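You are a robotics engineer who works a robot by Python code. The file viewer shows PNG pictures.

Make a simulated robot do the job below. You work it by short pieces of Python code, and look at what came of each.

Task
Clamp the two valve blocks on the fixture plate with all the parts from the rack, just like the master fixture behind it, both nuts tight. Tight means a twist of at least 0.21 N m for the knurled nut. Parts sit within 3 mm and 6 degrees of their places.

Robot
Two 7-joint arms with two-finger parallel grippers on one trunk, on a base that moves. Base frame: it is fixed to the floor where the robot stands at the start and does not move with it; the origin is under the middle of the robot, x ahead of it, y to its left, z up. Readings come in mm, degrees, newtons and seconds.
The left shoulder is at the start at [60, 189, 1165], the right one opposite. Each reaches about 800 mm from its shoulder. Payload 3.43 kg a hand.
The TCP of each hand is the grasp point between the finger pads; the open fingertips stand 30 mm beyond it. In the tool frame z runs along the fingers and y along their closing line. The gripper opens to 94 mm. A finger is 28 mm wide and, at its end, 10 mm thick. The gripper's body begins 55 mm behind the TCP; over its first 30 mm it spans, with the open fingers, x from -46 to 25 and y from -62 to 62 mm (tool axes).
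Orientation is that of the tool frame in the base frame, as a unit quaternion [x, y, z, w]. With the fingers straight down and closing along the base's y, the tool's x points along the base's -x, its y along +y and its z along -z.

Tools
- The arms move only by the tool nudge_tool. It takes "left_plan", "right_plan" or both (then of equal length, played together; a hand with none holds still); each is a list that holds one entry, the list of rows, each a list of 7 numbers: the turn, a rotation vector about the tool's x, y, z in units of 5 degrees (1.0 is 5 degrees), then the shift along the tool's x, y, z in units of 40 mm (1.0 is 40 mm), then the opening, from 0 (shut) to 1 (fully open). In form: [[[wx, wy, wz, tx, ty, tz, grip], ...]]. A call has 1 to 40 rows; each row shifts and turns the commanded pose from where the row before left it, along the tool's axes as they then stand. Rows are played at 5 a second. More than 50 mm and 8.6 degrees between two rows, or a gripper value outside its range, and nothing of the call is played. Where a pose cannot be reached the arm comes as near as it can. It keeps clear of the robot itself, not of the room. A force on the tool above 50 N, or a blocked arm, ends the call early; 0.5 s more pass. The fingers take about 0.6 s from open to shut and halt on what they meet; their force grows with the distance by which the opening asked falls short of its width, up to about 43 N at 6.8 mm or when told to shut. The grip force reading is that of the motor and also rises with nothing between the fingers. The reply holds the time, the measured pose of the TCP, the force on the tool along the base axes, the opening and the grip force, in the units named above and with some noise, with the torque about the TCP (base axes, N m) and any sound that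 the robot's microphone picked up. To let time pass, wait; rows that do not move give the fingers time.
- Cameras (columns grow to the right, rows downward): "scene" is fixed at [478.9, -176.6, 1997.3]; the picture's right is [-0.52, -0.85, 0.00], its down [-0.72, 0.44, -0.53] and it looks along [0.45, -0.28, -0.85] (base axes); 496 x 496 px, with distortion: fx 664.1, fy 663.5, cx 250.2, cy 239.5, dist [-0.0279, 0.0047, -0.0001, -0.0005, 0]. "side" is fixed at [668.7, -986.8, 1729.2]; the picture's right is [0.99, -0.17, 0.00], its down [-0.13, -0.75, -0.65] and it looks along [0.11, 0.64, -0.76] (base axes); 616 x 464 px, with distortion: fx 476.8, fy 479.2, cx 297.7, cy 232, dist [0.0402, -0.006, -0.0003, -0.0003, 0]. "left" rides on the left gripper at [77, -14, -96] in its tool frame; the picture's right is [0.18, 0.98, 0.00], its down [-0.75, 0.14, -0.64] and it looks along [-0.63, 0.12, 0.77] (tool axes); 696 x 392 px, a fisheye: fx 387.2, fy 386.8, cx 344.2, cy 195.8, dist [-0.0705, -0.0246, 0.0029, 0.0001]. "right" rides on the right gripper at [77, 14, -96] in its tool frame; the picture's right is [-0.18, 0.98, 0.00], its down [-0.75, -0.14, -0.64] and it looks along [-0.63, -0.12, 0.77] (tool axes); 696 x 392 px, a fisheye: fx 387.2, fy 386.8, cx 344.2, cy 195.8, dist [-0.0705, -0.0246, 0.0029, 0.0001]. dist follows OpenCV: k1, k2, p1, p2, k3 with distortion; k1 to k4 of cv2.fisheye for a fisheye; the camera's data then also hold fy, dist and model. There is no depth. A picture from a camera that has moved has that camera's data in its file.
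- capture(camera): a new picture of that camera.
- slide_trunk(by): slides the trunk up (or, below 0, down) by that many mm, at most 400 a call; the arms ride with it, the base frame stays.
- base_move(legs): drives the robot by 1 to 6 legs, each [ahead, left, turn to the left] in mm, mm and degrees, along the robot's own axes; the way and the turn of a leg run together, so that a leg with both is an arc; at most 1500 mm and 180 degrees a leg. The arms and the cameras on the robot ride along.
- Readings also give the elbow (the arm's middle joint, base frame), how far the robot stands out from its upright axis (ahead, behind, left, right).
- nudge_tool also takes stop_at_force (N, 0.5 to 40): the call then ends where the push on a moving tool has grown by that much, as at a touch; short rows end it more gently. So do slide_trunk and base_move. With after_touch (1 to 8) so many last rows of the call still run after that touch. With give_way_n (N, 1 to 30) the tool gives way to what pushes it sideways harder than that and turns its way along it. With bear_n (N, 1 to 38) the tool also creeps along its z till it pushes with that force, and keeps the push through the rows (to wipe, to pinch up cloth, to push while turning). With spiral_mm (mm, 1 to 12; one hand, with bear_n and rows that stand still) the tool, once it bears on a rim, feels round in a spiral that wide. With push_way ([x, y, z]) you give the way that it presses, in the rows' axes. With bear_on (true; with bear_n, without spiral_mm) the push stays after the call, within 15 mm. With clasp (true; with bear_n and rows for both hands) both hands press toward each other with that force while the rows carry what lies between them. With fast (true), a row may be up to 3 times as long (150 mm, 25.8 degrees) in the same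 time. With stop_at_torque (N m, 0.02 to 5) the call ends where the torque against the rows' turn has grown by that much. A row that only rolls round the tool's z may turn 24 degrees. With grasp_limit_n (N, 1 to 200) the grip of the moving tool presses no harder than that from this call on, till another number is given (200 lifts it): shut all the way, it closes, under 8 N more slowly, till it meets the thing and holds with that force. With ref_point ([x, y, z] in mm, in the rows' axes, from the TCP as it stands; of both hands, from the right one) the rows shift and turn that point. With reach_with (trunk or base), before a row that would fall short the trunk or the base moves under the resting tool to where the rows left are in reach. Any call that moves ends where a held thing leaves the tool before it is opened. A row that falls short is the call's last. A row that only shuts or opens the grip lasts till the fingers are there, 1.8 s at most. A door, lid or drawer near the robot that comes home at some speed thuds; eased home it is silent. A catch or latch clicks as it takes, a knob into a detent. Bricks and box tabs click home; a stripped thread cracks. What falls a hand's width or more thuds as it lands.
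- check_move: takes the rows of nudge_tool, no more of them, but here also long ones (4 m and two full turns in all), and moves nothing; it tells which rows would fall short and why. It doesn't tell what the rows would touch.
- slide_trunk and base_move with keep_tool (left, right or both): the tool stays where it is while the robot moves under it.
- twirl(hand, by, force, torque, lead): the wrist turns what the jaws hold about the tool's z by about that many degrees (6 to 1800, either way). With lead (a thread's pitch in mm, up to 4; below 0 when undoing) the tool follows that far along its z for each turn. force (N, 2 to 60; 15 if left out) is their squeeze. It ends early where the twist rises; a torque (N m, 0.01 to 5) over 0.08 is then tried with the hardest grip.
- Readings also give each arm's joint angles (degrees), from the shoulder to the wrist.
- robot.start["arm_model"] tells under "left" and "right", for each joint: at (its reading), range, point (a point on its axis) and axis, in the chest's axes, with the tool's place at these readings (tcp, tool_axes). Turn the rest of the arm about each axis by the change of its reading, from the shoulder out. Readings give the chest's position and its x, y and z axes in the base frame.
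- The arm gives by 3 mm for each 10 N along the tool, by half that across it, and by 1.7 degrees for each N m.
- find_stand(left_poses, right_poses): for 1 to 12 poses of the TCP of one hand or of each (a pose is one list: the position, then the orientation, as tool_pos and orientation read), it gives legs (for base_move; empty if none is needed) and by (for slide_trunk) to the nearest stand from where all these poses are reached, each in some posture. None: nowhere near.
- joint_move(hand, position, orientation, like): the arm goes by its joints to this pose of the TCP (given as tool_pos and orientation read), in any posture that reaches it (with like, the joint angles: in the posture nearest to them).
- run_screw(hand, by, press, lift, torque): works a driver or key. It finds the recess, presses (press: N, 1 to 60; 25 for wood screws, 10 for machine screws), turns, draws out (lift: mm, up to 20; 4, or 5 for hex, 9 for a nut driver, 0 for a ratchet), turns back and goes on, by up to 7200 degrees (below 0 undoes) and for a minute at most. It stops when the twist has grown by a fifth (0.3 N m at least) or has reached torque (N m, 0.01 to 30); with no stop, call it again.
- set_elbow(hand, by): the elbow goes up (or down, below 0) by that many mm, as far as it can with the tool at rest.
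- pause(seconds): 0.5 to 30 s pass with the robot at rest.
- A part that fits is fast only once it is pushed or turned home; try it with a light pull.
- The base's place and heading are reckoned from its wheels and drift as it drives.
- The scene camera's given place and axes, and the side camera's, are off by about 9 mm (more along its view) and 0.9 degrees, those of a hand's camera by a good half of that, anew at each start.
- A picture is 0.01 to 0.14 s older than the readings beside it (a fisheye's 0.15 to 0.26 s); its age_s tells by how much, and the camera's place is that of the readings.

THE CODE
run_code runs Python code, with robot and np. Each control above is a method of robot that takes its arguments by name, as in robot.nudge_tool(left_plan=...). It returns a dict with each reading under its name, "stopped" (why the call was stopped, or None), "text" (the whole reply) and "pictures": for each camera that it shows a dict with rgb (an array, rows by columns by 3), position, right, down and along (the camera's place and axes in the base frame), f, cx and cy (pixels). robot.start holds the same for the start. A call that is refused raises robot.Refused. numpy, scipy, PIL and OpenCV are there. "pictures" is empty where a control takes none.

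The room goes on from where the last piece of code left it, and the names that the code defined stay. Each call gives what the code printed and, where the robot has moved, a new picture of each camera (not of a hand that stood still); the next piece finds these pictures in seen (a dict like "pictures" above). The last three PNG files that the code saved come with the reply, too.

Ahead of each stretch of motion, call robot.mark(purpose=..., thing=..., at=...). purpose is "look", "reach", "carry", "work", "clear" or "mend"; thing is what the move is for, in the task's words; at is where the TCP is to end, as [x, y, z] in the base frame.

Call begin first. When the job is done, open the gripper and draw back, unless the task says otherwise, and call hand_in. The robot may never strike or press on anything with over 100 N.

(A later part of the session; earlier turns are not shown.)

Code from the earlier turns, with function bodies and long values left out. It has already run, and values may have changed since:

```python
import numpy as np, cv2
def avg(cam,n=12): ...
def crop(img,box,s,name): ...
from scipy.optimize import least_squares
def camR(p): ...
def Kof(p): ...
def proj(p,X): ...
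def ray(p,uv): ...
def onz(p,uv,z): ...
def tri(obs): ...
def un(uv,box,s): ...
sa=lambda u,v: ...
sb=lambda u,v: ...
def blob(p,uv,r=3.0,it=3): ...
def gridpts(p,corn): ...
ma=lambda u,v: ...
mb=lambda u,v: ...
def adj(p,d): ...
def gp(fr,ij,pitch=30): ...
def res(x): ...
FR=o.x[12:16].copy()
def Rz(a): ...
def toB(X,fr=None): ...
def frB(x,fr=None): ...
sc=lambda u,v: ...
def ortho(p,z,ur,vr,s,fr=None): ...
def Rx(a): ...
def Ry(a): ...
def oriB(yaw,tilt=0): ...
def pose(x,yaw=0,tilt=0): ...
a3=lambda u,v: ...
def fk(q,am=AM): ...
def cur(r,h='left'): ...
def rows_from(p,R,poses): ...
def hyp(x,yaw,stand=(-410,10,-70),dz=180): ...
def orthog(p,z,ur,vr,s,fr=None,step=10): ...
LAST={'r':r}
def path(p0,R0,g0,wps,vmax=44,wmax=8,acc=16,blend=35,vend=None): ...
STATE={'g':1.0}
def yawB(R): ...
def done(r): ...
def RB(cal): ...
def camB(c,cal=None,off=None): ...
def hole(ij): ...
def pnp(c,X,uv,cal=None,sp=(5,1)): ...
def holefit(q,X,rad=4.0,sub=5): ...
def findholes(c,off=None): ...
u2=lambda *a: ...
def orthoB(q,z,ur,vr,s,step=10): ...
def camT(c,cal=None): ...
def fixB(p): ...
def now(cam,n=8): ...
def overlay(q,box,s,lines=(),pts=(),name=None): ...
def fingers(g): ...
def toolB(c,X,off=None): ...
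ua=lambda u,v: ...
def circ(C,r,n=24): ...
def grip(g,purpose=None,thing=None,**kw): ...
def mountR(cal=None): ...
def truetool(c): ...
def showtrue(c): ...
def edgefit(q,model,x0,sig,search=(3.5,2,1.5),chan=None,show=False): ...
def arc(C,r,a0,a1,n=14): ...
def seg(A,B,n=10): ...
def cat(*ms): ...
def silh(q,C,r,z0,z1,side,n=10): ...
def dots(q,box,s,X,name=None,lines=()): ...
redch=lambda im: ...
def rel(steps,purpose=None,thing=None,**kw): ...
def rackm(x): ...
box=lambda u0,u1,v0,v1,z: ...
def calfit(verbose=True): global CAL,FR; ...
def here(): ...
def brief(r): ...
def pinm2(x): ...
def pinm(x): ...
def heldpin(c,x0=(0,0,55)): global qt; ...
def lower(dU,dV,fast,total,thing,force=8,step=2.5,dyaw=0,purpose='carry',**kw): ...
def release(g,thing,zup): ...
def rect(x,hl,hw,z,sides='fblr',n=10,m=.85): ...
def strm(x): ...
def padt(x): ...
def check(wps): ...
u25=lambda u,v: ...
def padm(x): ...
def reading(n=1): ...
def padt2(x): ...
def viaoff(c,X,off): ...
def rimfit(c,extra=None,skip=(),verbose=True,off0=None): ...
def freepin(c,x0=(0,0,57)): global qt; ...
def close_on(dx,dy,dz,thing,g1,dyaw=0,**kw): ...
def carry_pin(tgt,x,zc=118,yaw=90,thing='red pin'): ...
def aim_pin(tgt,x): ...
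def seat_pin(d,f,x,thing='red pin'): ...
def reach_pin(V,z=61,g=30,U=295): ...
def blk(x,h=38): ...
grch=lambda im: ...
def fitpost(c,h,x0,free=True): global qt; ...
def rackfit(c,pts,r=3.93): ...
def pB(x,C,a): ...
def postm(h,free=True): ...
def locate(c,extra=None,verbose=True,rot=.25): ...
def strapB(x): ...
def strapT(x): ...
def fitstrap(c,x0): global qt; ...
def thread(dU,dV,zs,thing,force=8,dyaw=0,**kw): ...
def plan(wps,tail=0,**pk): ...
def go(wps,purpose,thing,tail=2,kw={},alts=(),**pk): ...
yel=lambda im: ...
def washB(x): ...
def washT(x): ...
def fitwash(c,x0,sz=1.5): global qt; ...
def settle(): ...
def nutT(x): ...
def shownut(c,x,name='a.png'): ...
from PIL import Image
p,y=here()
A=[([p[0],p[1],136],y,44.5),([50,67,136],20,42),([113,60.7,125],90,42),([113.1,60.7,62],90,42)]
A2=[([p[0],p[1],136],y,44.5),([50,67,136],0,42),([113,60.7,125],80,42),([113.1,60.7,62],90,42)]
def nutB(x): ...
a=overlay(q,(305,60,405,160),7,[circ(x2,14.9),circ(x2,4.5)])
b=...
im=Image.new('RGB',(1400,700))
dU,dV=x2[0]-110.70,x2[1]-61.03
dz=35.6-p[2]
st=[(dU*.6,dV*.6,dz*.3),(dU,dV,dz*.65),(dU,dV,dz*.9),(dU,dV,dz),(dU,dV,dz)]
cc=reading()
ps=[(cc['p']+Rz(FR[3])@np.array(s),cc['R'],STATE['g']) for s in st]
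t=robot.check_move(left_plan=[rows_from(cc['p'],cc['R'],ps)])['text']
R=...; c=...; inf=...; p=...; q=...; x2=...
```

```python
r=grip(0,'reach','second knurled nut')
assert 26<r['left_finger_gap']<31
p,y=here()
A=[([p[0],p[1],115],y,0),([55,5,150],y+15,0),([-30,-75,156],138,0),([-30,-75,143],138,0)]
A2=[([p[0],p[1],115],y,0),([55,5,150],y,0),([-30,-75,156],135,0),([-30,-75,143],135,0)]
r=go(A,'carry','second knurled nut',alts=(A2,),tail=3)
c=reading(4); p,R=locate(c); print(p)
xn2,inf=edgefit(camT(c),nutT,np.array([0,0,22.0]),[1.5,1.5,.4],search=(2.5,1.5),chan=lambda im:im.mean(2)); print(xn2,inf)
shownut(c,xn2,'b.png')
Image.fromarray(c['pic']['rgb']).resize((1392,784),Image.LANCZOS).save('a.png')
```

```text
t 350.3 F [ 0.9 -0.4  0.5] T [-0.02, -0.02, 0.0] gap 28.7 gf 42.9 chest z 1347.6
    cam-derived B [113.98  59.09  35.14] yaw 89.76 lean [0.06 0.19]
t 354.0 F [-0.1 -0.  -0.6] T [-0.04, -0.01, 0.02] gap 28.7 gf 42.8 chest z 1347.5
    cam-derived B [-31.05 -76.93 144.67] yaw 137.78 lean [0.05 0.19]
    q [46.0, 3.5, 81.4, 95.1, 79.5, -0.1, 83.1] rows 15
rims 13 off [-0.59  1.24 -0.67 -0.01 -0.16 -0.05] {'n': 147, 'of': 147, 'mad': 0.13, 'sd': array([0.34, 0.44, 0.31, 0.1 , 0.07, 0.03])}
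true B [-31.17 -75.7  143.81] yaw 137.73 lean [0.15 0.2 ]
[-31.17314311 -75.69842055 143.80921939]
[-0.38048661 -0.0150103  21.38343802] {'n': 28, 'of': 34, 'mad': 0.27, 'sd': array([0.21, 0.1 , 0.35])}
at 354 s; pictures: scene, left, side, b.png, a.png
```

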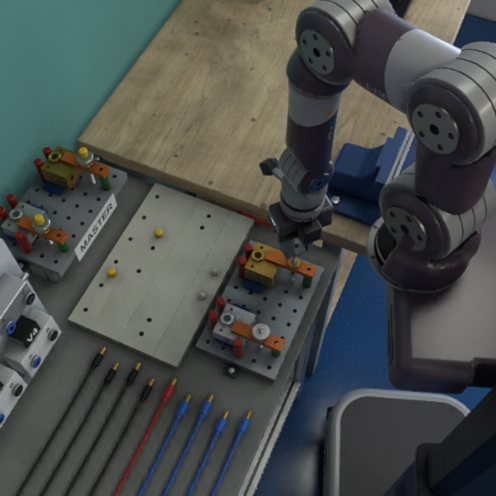

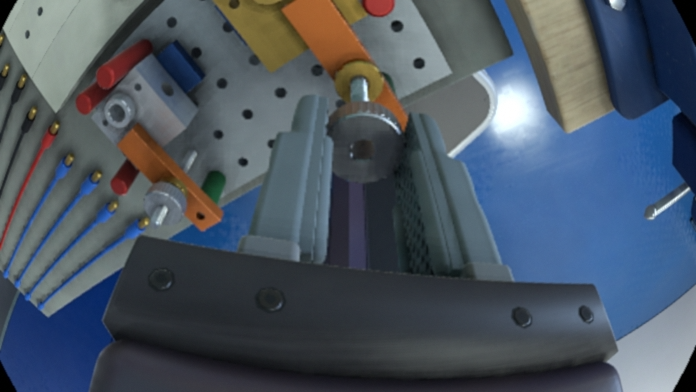

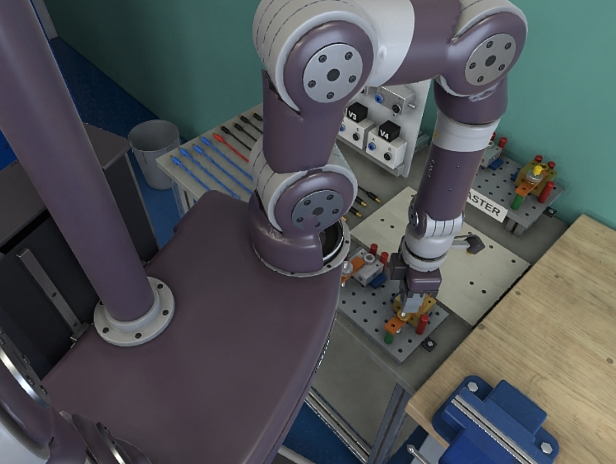

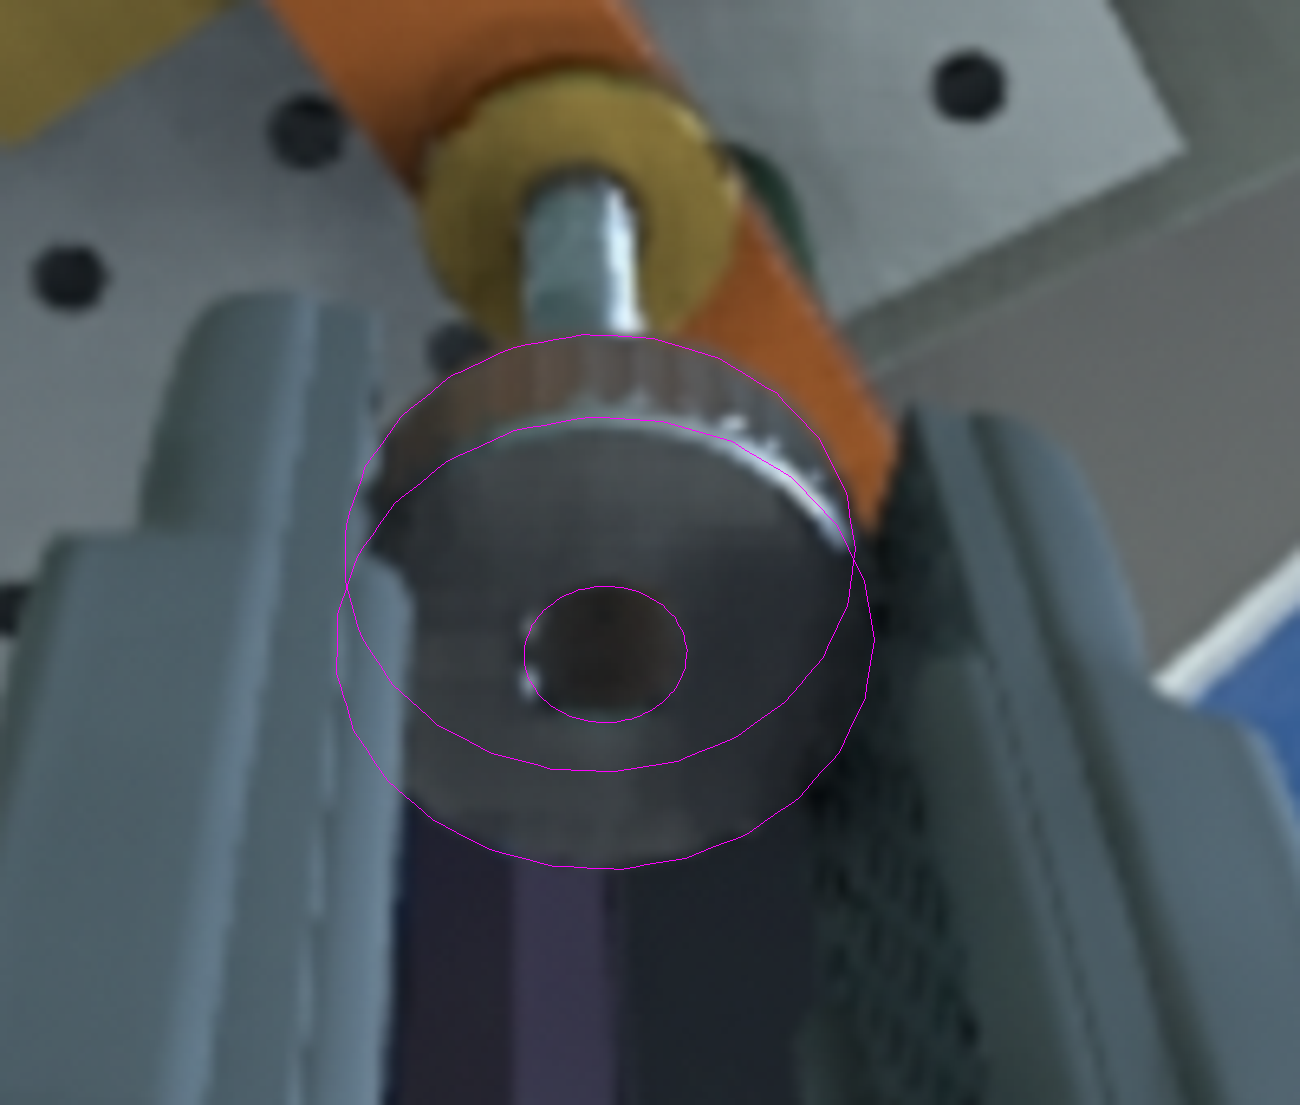

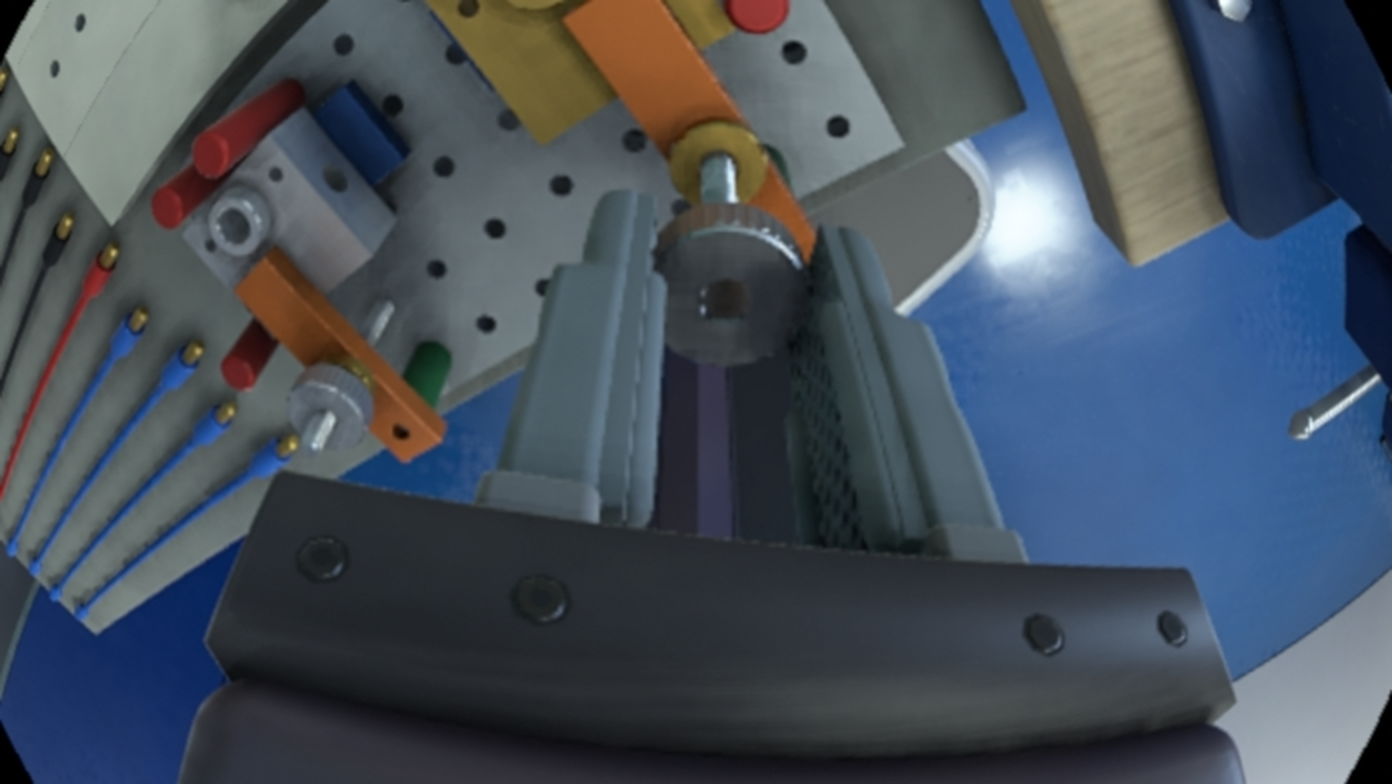

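```python
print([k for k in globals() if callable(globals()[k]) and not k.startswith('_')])
q=camB(c,None,c['off']); s=now('side'); sc=now('scene')
def tri2(obs):
    f=lambda X: np.concatenate([proj(qq,X[None])[0]-np.array(u) for qq,u in obs])
    o=least_squares(f,np.array([-100,-200,80.])); return o.x.round(1),o.fun.round(1)
print('bench corner',tri2([(q,(1227/2,218/2)),(s,(409,401))]))
sweep=[circ((-30,-75,176),110),circ((-30,-75,215),110)]
a=overlay(s,(340,230,616,464),3.2,sweep); b=overlay(sc,(230,110,460,330),3.4,sweep)
im=Image.new('RGB',(a.width+b.width,max(a.height,b.height))); im.paste(a,(0,0)); im.paste(b,(a.width,0)); im.save('a.png')
print(LAST['r']['text'])
for j in robot.start['arm_model']['left']['joints'] if 'joints' in robot.start['arm_model']['left'] else []: print(j['range'])
```

```text
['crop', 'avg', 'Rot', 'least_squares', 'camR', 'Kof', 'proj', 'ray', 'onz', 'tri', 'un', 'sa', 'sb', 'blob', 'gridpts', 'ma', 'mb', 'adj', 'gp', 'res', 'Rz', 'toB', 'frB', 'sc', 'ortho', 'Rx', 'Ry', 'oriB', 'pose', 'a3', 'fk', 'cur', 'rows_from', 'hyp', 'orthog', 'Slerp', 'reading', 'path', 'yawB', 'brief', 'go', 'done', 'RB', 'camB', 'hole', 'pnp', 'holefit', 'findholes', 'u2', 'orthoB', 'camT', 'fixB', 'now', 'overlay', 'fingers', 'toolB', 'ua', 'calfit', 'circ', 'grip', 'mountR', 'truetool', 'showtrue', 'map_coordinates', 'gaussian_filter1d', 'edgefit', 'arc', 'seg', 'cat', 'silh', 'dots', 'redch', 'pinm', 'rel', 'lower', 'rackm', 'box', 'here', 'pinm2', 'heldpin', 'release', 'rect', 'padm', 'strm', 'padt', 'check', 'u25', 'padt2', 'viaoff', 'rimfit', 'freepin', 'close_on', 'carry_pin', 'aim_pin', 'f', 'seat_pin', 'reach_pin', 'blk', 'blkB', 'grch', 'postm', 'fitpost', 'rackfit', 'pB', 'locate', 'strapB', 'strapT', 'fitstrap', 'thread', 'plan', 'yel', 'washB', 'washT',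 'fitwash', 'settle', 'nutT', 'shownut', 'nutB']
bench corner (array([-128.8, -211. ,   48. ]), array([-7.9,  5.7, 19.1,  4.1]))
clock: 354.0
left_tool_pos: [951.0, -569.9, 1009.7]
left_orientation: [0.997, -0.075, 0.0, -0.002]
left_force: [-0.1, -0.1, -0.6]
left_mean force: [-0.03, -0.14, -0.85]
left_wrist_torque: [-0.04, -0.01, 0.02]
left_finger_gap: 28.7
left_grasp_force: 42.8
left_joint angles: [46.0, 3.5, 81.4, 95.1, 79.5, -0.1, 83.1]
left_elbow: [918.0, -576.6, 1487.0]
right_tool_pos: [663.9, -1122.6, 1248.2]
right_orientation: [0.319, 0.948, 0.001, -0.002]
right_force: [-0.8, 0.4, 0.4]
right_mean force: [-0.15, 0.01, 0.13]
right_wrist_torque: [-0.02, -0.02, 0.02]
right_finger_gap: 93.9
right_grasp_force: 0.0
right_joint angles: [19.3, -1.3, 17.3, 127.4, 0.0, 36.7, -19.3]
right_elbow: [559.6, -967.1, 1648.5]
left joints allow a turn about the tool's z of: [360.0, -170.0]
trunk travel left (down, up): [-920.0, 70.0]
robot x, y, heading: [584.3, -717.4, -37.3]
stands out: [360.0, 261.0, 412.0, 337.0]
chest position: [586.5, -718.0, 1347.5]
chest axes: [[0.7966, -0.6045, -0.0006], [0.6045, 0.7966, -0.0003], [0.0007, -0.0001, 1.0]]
at 354 s; pictures: a.png
```

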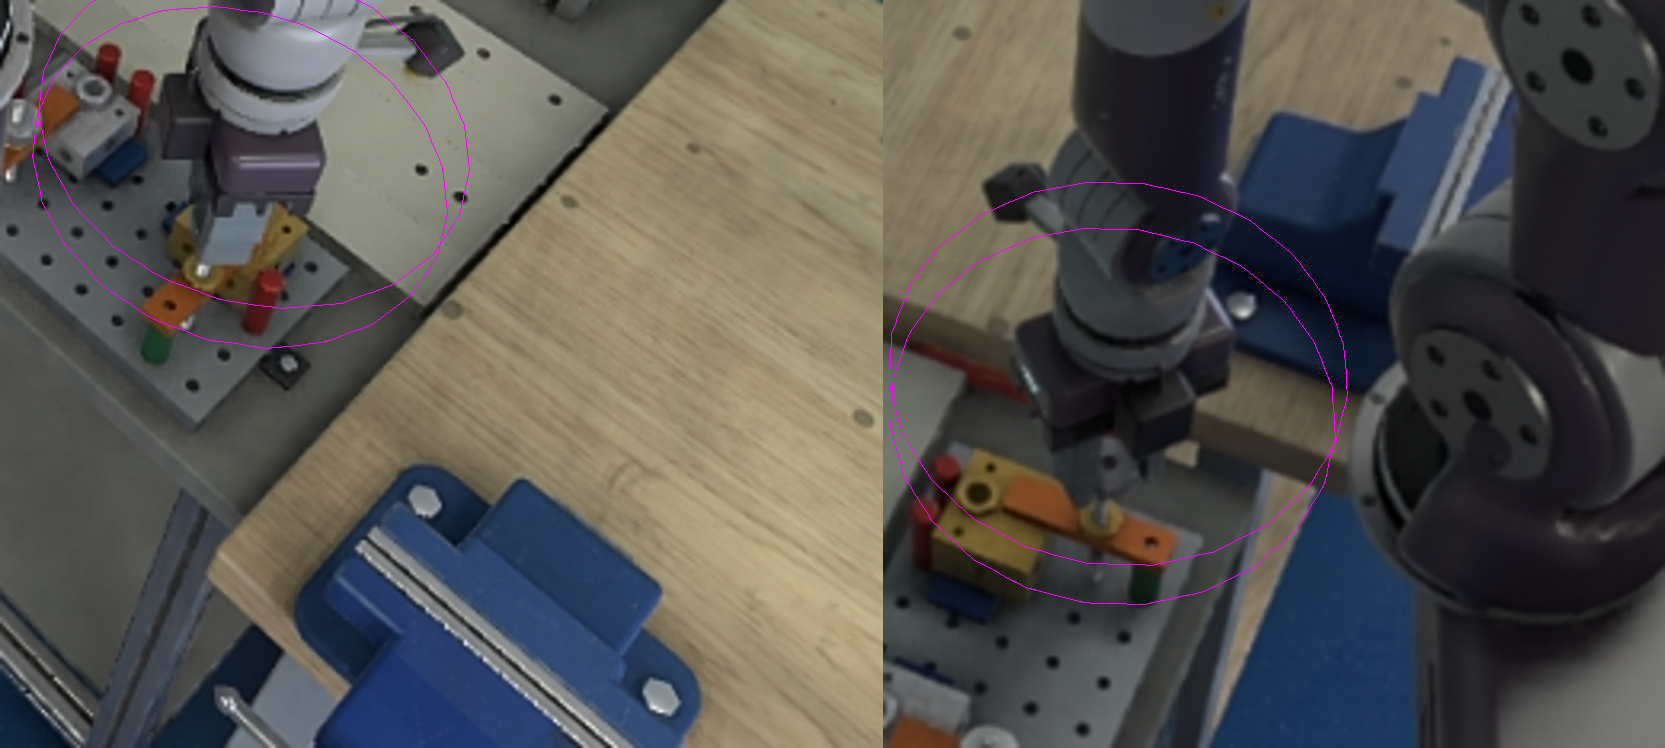

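```python
print('bolt',tri2([(sc,(335.6,199.7)),(s,(472.8,386.3))]))
print('jaw end',tri2([(sc,(376,181)),(s,(463.5,387.5))]))
print('bench dog hole',tri2([(sc,(230+(996-883)/3.4,110+326/3.4)),(s,(340+452/3.2,230+310/3.2))]))
print('trunk',toB(np.array([584.3,-717.4,1000.])))
am=robot.start['arm_model']['left']; print(type(am), am.keys() if hasattr(am,'keys') else '')
print([j['range'] for j in am['joints']] if 'joints' in am else am)
```

```text
bolt (array([ -49.8, -244.1,   54.3]), array([-0.4, -0.6, -0.6,  0.3]))
jaw end (array([-117.3, -240.4,  156. ]), array([-0., -0., -0.,  0.]))
bench dog hole (array([  78.6, -188.1,   29.3]), array([-0.1, -0.2, -0.2,  0.1]))
trunk [-418.38391205    6.48817184  134.49842637]
<class 'dict'> dict_keys(['at', 'range', 'point', 'axis', 'slides', 'tcp', 'tool_axes'])
{'at': [-18.87, 26.74, 3.46, 95.61, -0.01, 54.18, 18.87], 'range': [[-129.0, 129.0], [-18.0, 155.0], [-26.0, 95.0], [2.0, 147.0], [-164.0, 164.0], [-115.0, 55.0], [-172.0, 172.0]], 'point': [[58.7, 189.5, -99.6], [58.6, 189.5, 0.4], [126.0, 166.5, 142.2], [229.8, 131.1, 262.2], [315.4, 101.8, 239.8], [456.7, 53.5, 132.4], [456.8, 53.5, 62.4]], 'axis': [[-0.0012, 0.0006, 1.0], [0.3233, 0.9463, -0.0002], [0.3233, 0.9463, -0.0002], [0.3233, 0.9463, -0.0002], [-0.7681, 0.2626, 0.584], [0.3234, 0.9463, -0.0001], [-0.0014, 0.0006, 1.0]], 'slides': [False, False, False, False, False, False, False], 'tcp': [457.0, 53.4, -72.6], 'tool_axes': [[-1.0, 0.0, -0.0014], [0.0, 1.0, -0.0006], [0.0014, -0.0006, -1.0]]}
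at 354 s; pictures: none, as the robot has not moved
```

```python
xm=np.array([-0.1,0,37.2]); m=p+R@xm; print('mouth',m)
dU,dV=-30-m[0],-75-m[1]; print(dU,dV)
z1=m[2]-98.0
st=[(dU*.7,dV*.7,-z1*.45),(dU,dV,-z1*.8),(dU,dV,-z1)]+[(dU,dV,-z1-z) for z in [1.5,3,4.5,6,9,13,17,21,25,27,28.5,30,31.5,33]]
cc=reading(); ps=[(cc['p']+Rz(FR[3])@np.array(s),cc['R'],0) for s in st]
t=robot.check_move(left_plan=[rows_from(cc['p'],cc['R'],ps)])['text']; print(t[:200])
if t.startswith('every'):
    r=rel(st,'carry','second knurled nut',stop_at_force=4); print(r['left_joint angles'])
    c=reading(4); p,R=locate(c); print(p,'mouth',p+R@xm)
    Image.fromarray(c['pic']['rgb']).resize((1392,784),Image.LANCZOS).save('a.png')
    print([l for l in r['text'].split('\n') if 'allow' in l])
```

```text
mouth [-31.15075791 -75.4983563  106.6096297 ]
1.1507579100967504 0.4983563033486291
every row is in reach
t 356.1 F [-0.5  0.2 -0.2] T [-0.01, 0.01, 0.02] gap 28.7 gf 43.1 chest z 1347.5
    ["stopped in row 8 (left hand): the force on the tool changed by as much as was asked; the commanded pose now lies on the row's line, as far along as the tool got"]
    cam-derived B [-29.5  -74.9  130.92] yaw 137.88 lean [0.05 0.11]
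[46.5, 4.6, 84.7, 90.7, 79.3, -0.1, 82.8]
rims 12 off [-0.69  0.69  0.71 -0.   -0.22 -0.16] {'n': 138, 'of': 138, 'mad': 0.12, 'sd': array([0.31, 0.41, 0.3 , 0.1 , 0.07, 0.04])}
true B [-29.57 -74.08 131.38] yaw 137.71 lean [0.2  0.13]
[-29.56627284 -74.07768221 131.37670457] mouth [-29.5086027  -73.9271938   94.17691925]
["left joints allow a turn about the tool's z of: [360.0, -170.0]"]
at 356 s; pictures: scene, left, side, a.png
```

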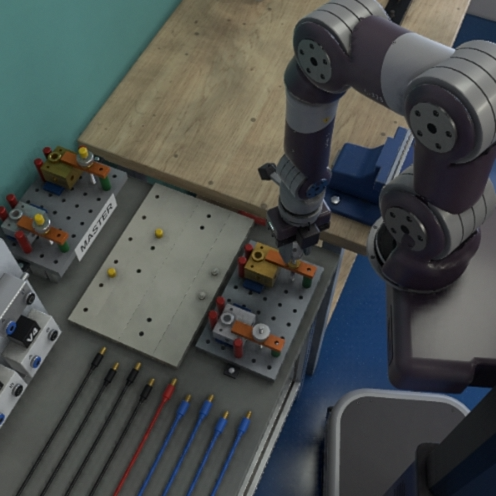

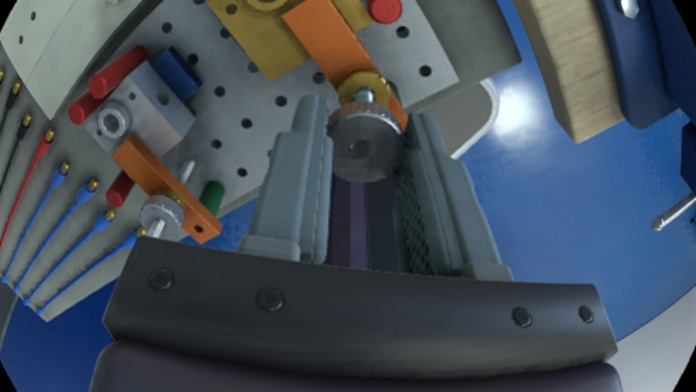

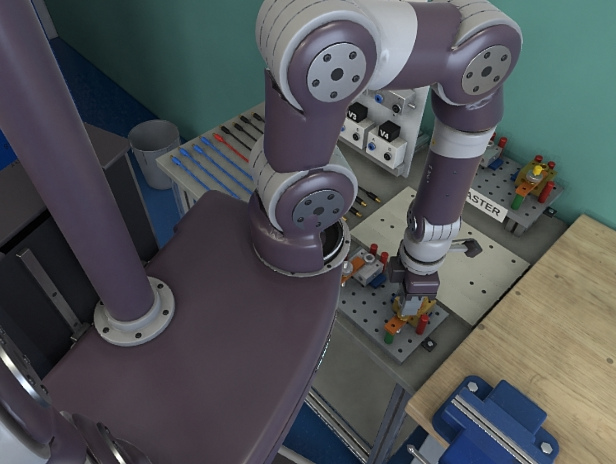

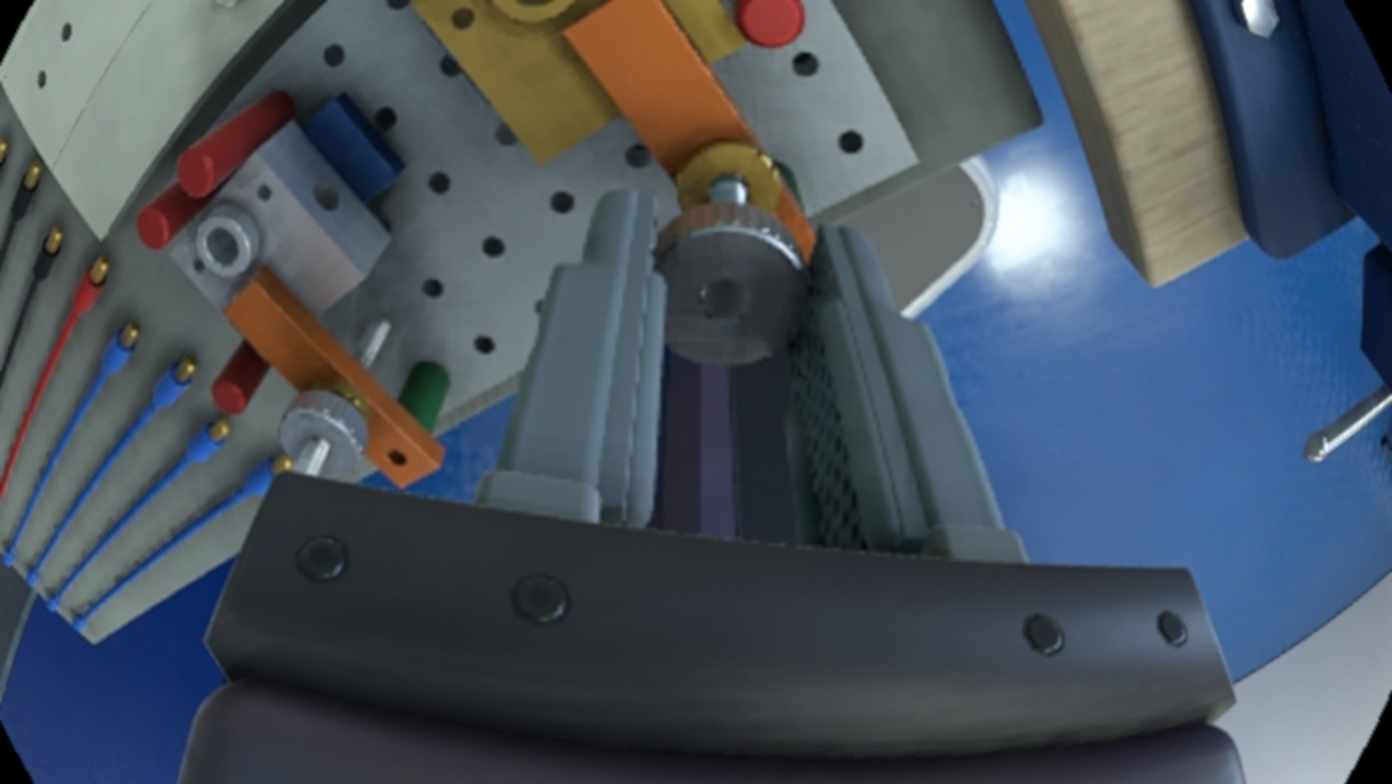

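```python
c=reading(8); p,R=locate(c); q=camB(c,None,c['off'])
xn2,inf=edgefit(camT(c),nutT,np.array([0,0,21.8]),[1.5,1.5,.3],search=(2.5,1.5),chan=lambda im:im.mean(2)); print(xn2,inf)
print('mouth',p+R@(xn2+[0,0,15.3]))
overlay(q,(320,55,410,195),8,[np.array([silh(q,(-30,-75),4,64,96,sd)[0][k] for k in (0,-1)]) for sd in (1,-1)]+[circ((-30,-75,64),4.3),circ((-30,-75,96),3),circ(p+R@xn2,14.9),circ(p+R@xn2,4.5)],name='a.png')
```

```text
rims 12 off [-0.7   0.7   0.72 -0.01 -0.22 -0.16] {'n': 138, 'of': 138, 'mad': 0.12, 'sd': array([0.31, 0.41, 0.3 , 0.1 , 0.07, 0.04])}
true B [-29.57 -74.07 131.38] yaw 137.71 lean [0.2  0.13]
[-0.45595747 -0.04794119 21.52213232] {'n': 29, 'of': 34, 'mad': 0.24, 'sd': array([0.18, 0.08, 0.3 ])}
mouth [-29.74279754 -73.65066362  94.56058403]
at 356 s; pictures: a.png
```

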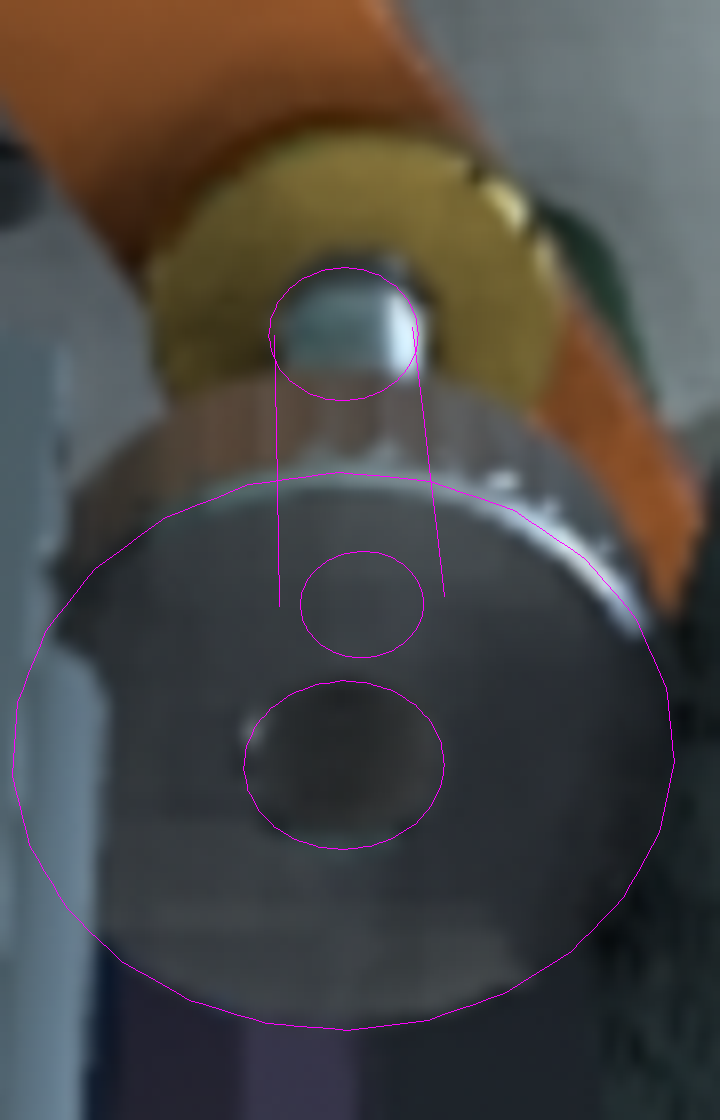

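```python
dU,dV=-0.55,-1.3
st=[(dU,dV,0),(dU,dV,0)]+[(dU,dV,-z) for z in [1,2,3.5,5,8,12,16,20,23,24.5,26,27.5,29,30.5]]
cc=reading(); ps=[(cc['p']+Rz(FR[3])@np.array(s),cc['R'],0) for s in st]
t=robot.check_move(left_plan=[rows_from(cc['p'],cc['R'],ps)])['text']; print(t[:200])
if t.startswith('every'):
    r=rel(st,'carry','second knurled nut',stop_at_force=5); print(r['left_joint angles'])
    c=reading(4); p,R=locate(c); print(p,'mouth',p+R@xm)
    Image.fromarray(c['pic']['rgb']).resize((1392,784),Image.LANCZOS).save('a.png')
    print([l for l in r['text'].split('\n') if 'allow' in l])
```

```text
every row is in reach
t 359.4 F [-2.2 -2.9 -1.6] T [-0.06, -0.02, 0.0] gap 28.8 gf 42.9 chest z 1346.8
    ["stopped in row 14 (left hand): the force on the tool changed by as much as was asked; the commanded pose now lies on the row's line, as far along as the tool got"]
    cam-derived B [-31.41 -77.56 106.19] yaw 137.79 lean [-0.24  0.02]
[46.5, 7.6, 90.7, 81.8, 79.3, 0.1, 82.9]
rims 11 off [ 0.87  1.93  0.13  0.05 -0.2  -0.07] {'n': 122, 'of': 128, 'mad': 0.13, 'sd': array([0.28, 0.36, 0.27, 0.1 , 0.07, 0.04])}
true B [-30.05 -75.52 106.12] yaw 137.72 lean [-0.11  0.09]
[-30.05171838 -75.52456673 106.11786252] mouth [-30.19581002 -75.40165948  68.91821022]
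["left joints allow a turn about the tool's z of: [360.0, -170.0]"]
at 359 s; pictures: scene, left, side, a.png
```

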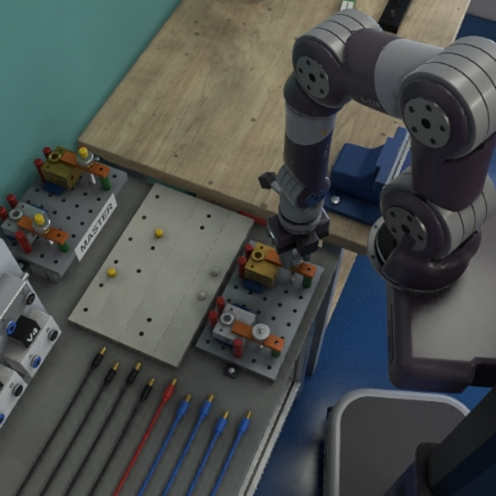

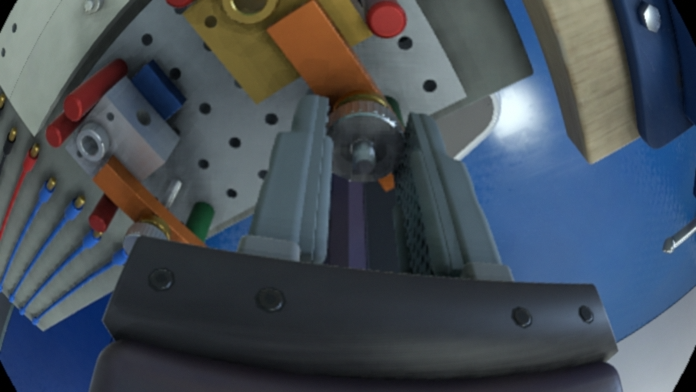

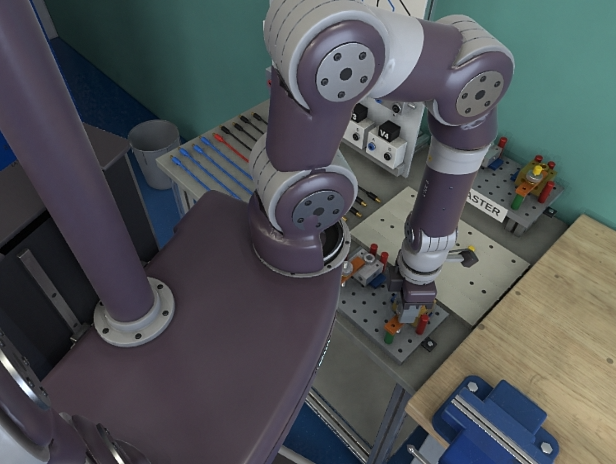

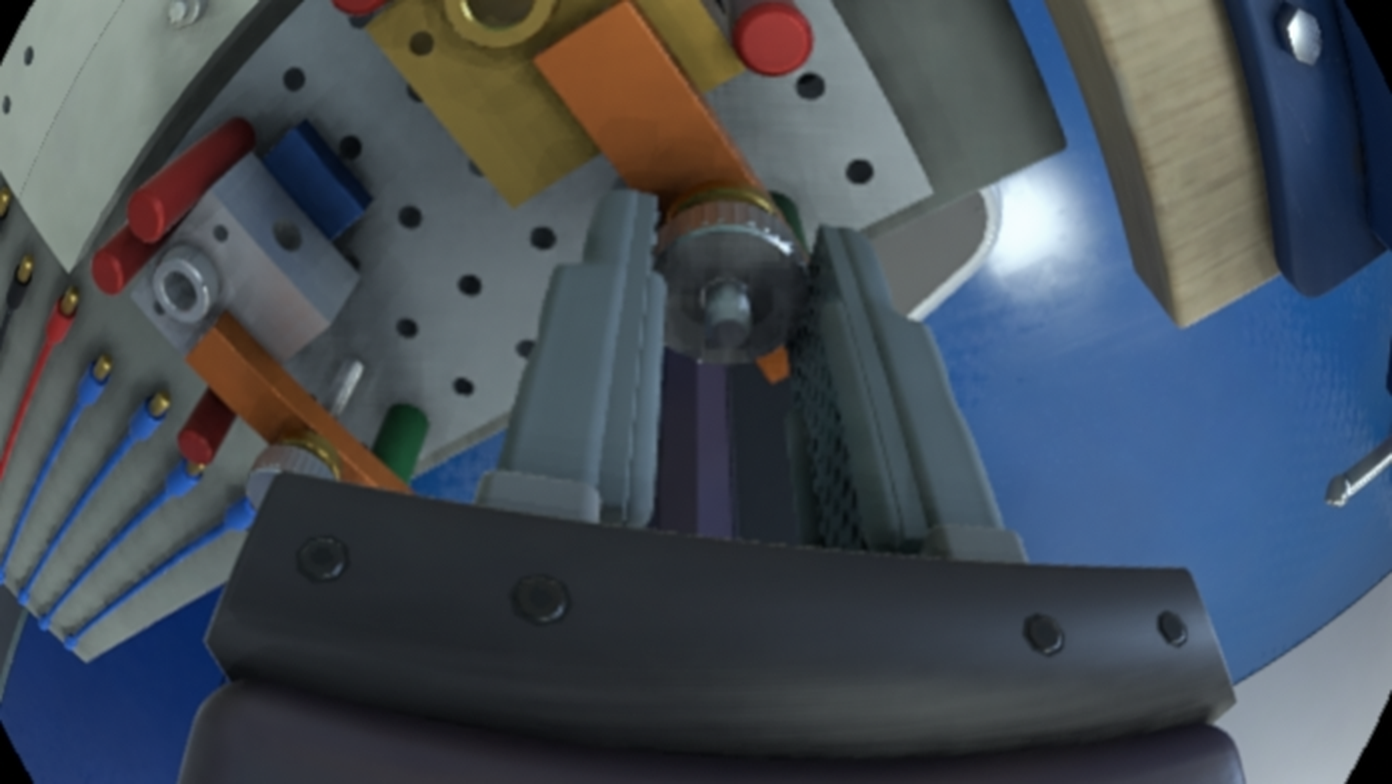

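```python
c0=reading(6)
rows=[[0,0,22.5/5.,0,0,0,0.0] for k in range(11)]+[[0,0,0,0,0,0,0.0]]
print(robot.check_move(left_plan=[rows])['text'][:200])
robot.mark(purpose='work',thing='second knurled nut',at=[float(v) for v in c0['p']-np.array([0,0,0.9])])
r=robot.nudge_tool(left_plan=[rows],bear_n=3,stop_at_torque=0.2); done(r); print(r['left_joint angles'],[l for l in r['text'].split('\n') if 'allow' in l])
c=reading(6); p,R=locate(c); print(p, 'mouth',p+R@xm)
a=overlay(camT(c0),(325,115,405,195),9,[circ((0,0,22.6-11.8),3.0),circ((0,0,22.6),4.5)])
b=overlay(camT(c),(325,115,405,195),9,[circ((0,0,22.6-11.8),3.0),circ((0,0,22.6),4.5)])
im=Image.new('RGB',(1440,720)); im.paste(a,(0,0)); im.paste(b,(720,0)); im.save('a.png')
```

```text
every row is in reach
t 362.1 F [-2.6 -4.9  2.5] T [-0.06, -0.01, 0.04] gap 28.8 gf 43.4 chest z 1346.8
    cam-derived B [-28.97 -75.44 105.5 ] yaw -109.21 lean [-0.08 -0.36]
[46.8, 7.7, 90.8, 81.7, -43.6, -0.5, -41.5] ["left joints allow a turn about the tool's z of: [250.0, -360.0]"]
rims 4 off [-4.39  1.29  0.2  -0.   -0.02  2.83] {'n': 39, 'of': 48, 'mad': 0.09, 'sd': array([0.69, 0.74, 0.65, 0.21, 0.17, 0.07])}
true B [-29.51 -74.43 105.7 ] yaw -106.38 lean [-0.11 -0.34]
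[-29.51143101 -74.42974022 105.70134593] mouth [-29.61342479 -74.74898947  68.50272126]
at 362 s; pictures: scene, left, side, a.png
```

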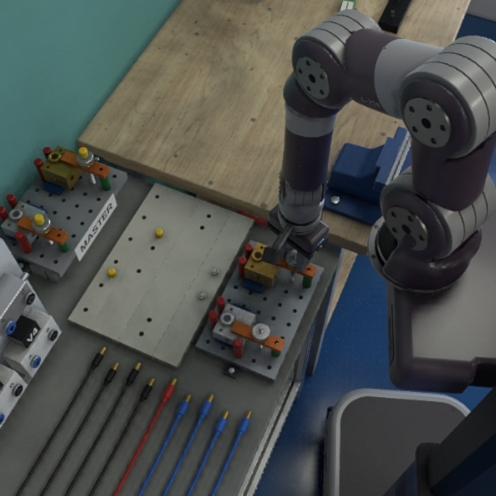

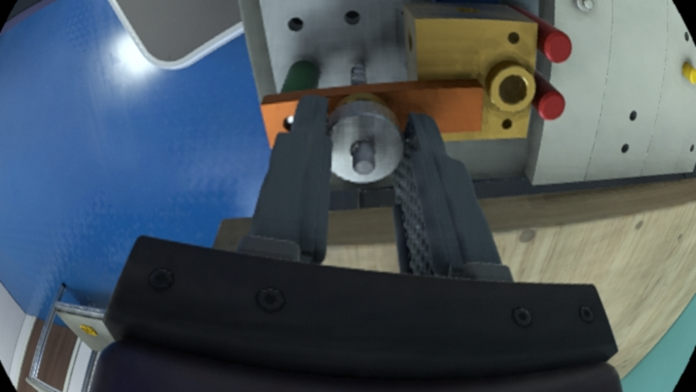

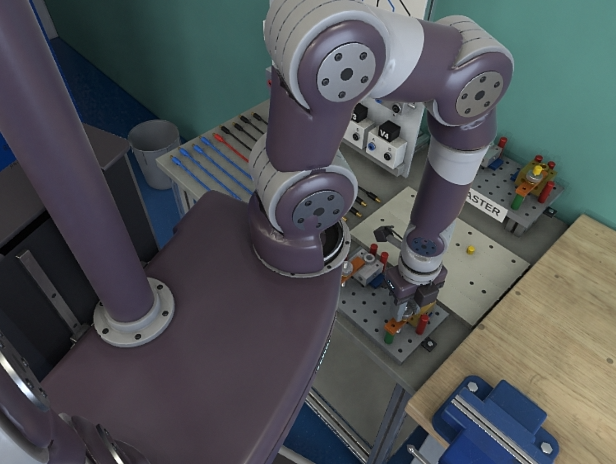

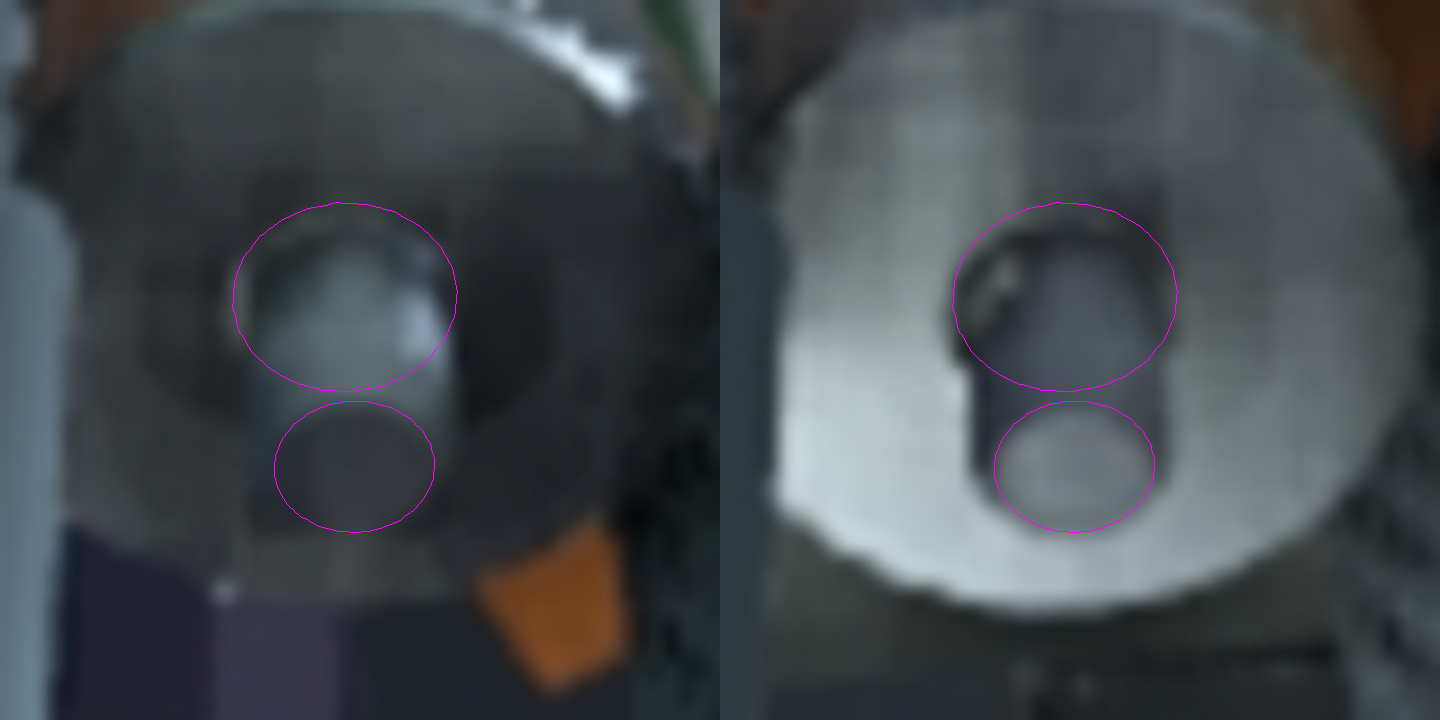

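```python
robot.mark(purpose='work',thing='second knurled nut',at=[float(v) for v in reading()['p']-np.array([0,0,4.0])])
r=robot.twirl(hand='left',by=1800,lead=1.25,force=15,torque=0.32); done(r); print(r['left_joint angles'])
STATE['g']=r['left_finger_gap']/94.
c=reading(4); p,R=locate(c); print(p)
q=camB(c,None,c['off'])
overlay(q,(270,50,470,220),6.5,[circ((-30,-75,79.3),14.9),circ((-30,-75,79.3),4.5),circ((-30,-75,96),3)],name='a.png')
```

```text
t 423.1 F [ 0.9  0.1 -1. ] T [0.04, 0.04, -0.03] gap 45.9 gf 0.0 chest z 1347.3
    ['fingers rolled: 1130.0', 'strokes: 7']
    cam-derived B [-30.66 -74.95 101.82] yaw 19.04 lean [-0.4   0.12]
[46.3, 8.9, 90.7, 80.7, -158.1, -0.1, -158.3]
rims 7 off [ 0.35 -0.08 -0.29  0.18 -0.08  0.02] {'n': 84, 'of': 84, 'mad': 0.09, 'sd': array([0.42, 0.52, 0.42, 0.14, 0.11, 0.06])}
true B [-30.08 -74.74 101.75] yaw 19.07 lean [-0.39  0.33]
[-30.07593845 -74.73844062 101.74991017]
at 423 s; pictures: scene, left, side, a.png
```

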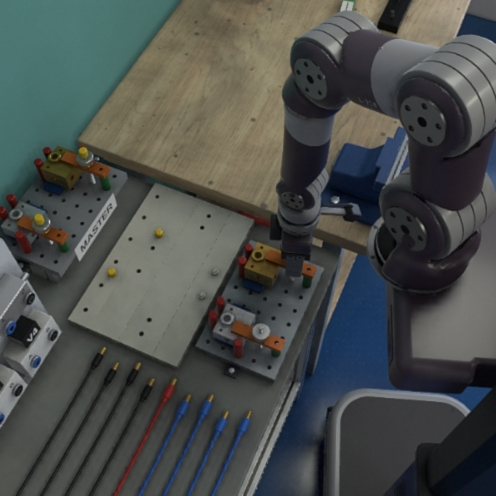

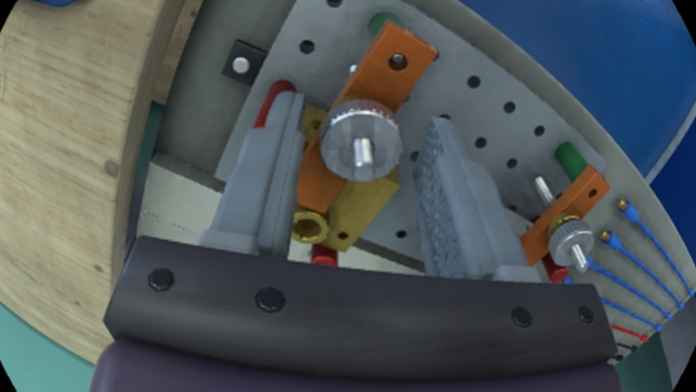

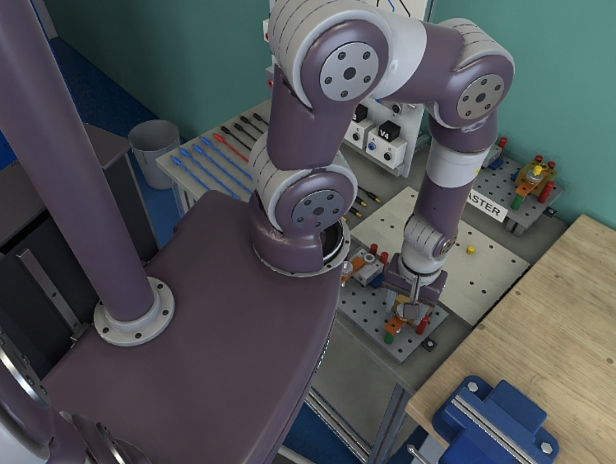

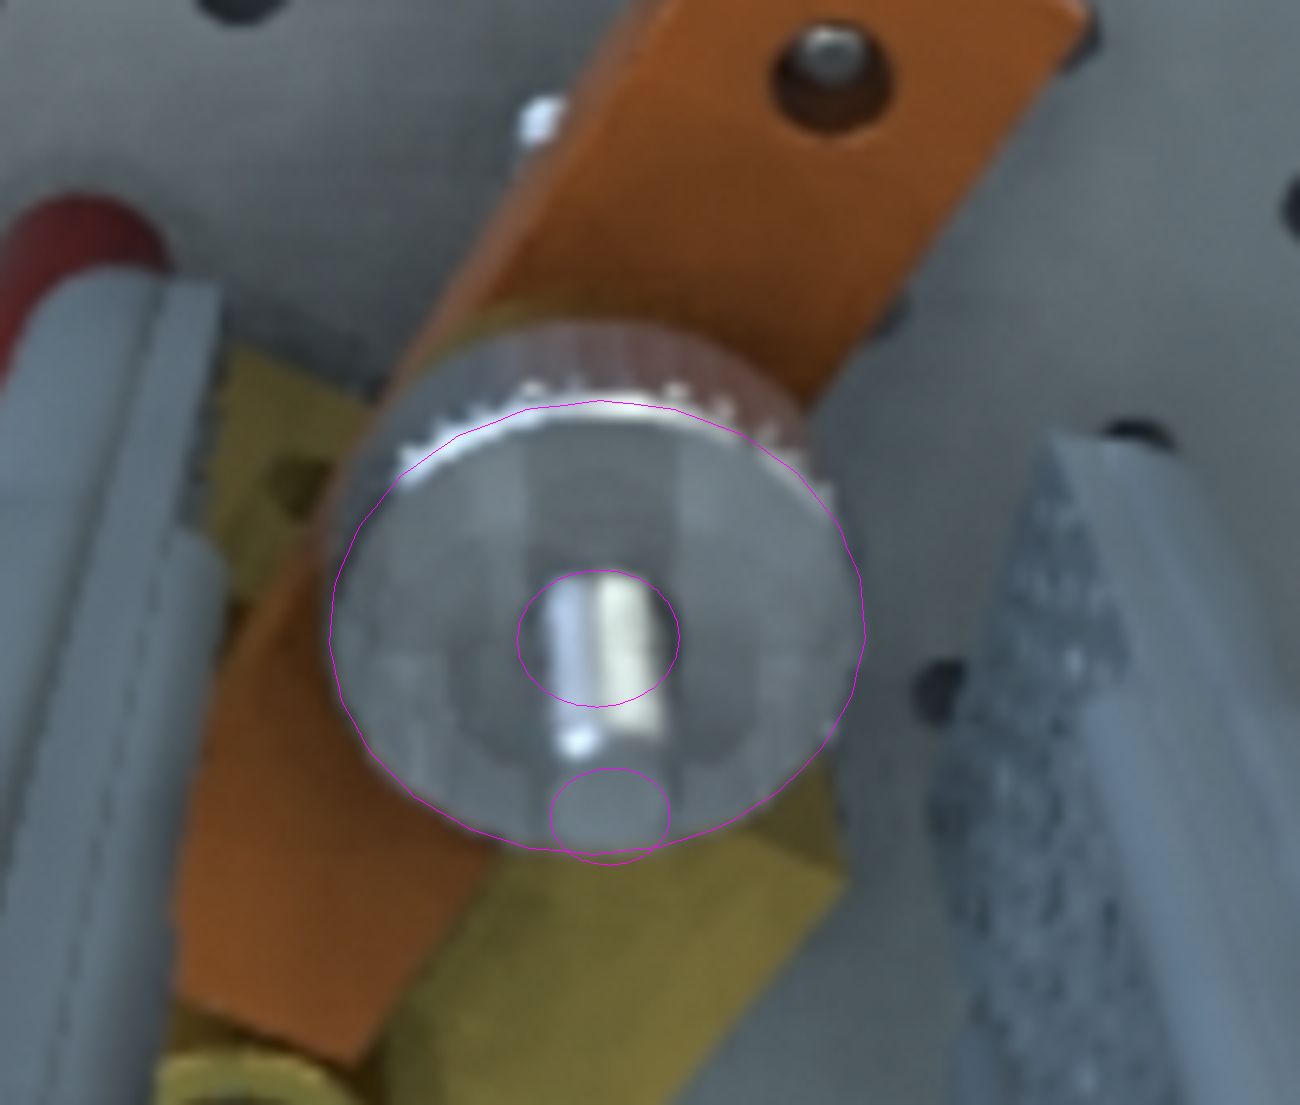

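```python
robot.mark(purpose='work',thing='second knurled nut',at=[float(v) for v in reading()['p']-np.array([0,0,0.6])])
r=robot.twirl(hand='left',by=900,lead=1.25,force=15,torque=0.32); done(r); print(r['left_joint angles'])
STATE['g']=r['left_finger_gap']/94.
c=reading(4); p,R=locate(c); print(p)
q=camB(c,None,c['off'])
overlay(q,(270,50,470,220),6.5,[circ((-30,-75,79.3),14.9),circ((-30,-75,79.3),4.5),circ((-30,-75,96),3)],name='a.png')
```

```text
t 464.7 F [-0.7 -0.2  0.9] T [-0.01, -0.03, 0.0] gap 44.4 gf 0.0 chest z 1347.3
    ['fingers rolled: 321.0', 'strokes: 5', 'stopped: the twist at the wrist rose to the torque asked for']
    cam-derived B [-30.62 -76.3  101.39] yaw 51.24 lean [-0.42 -0.21]
[46.7, 7.6, 92.3, 79.7, -141.9, -0.8, -142.7]
rims 11 off [ 0.28  1.33  2.01 -0.21  0.05 -0.02] {'n': 126, 'of': 126, 'mad': 0.18, 'sd': array([0.14, 0.28, 0.29, 0.07, 0.04, 0.03])}
true B [-30.29 -75.37 103.14] yaw 51.22 lean [-0.53 -0.39]
[-30.28827227 -75.36713383 103.13800962]
at 465 s; pictures: scene, left, side, a.png
```

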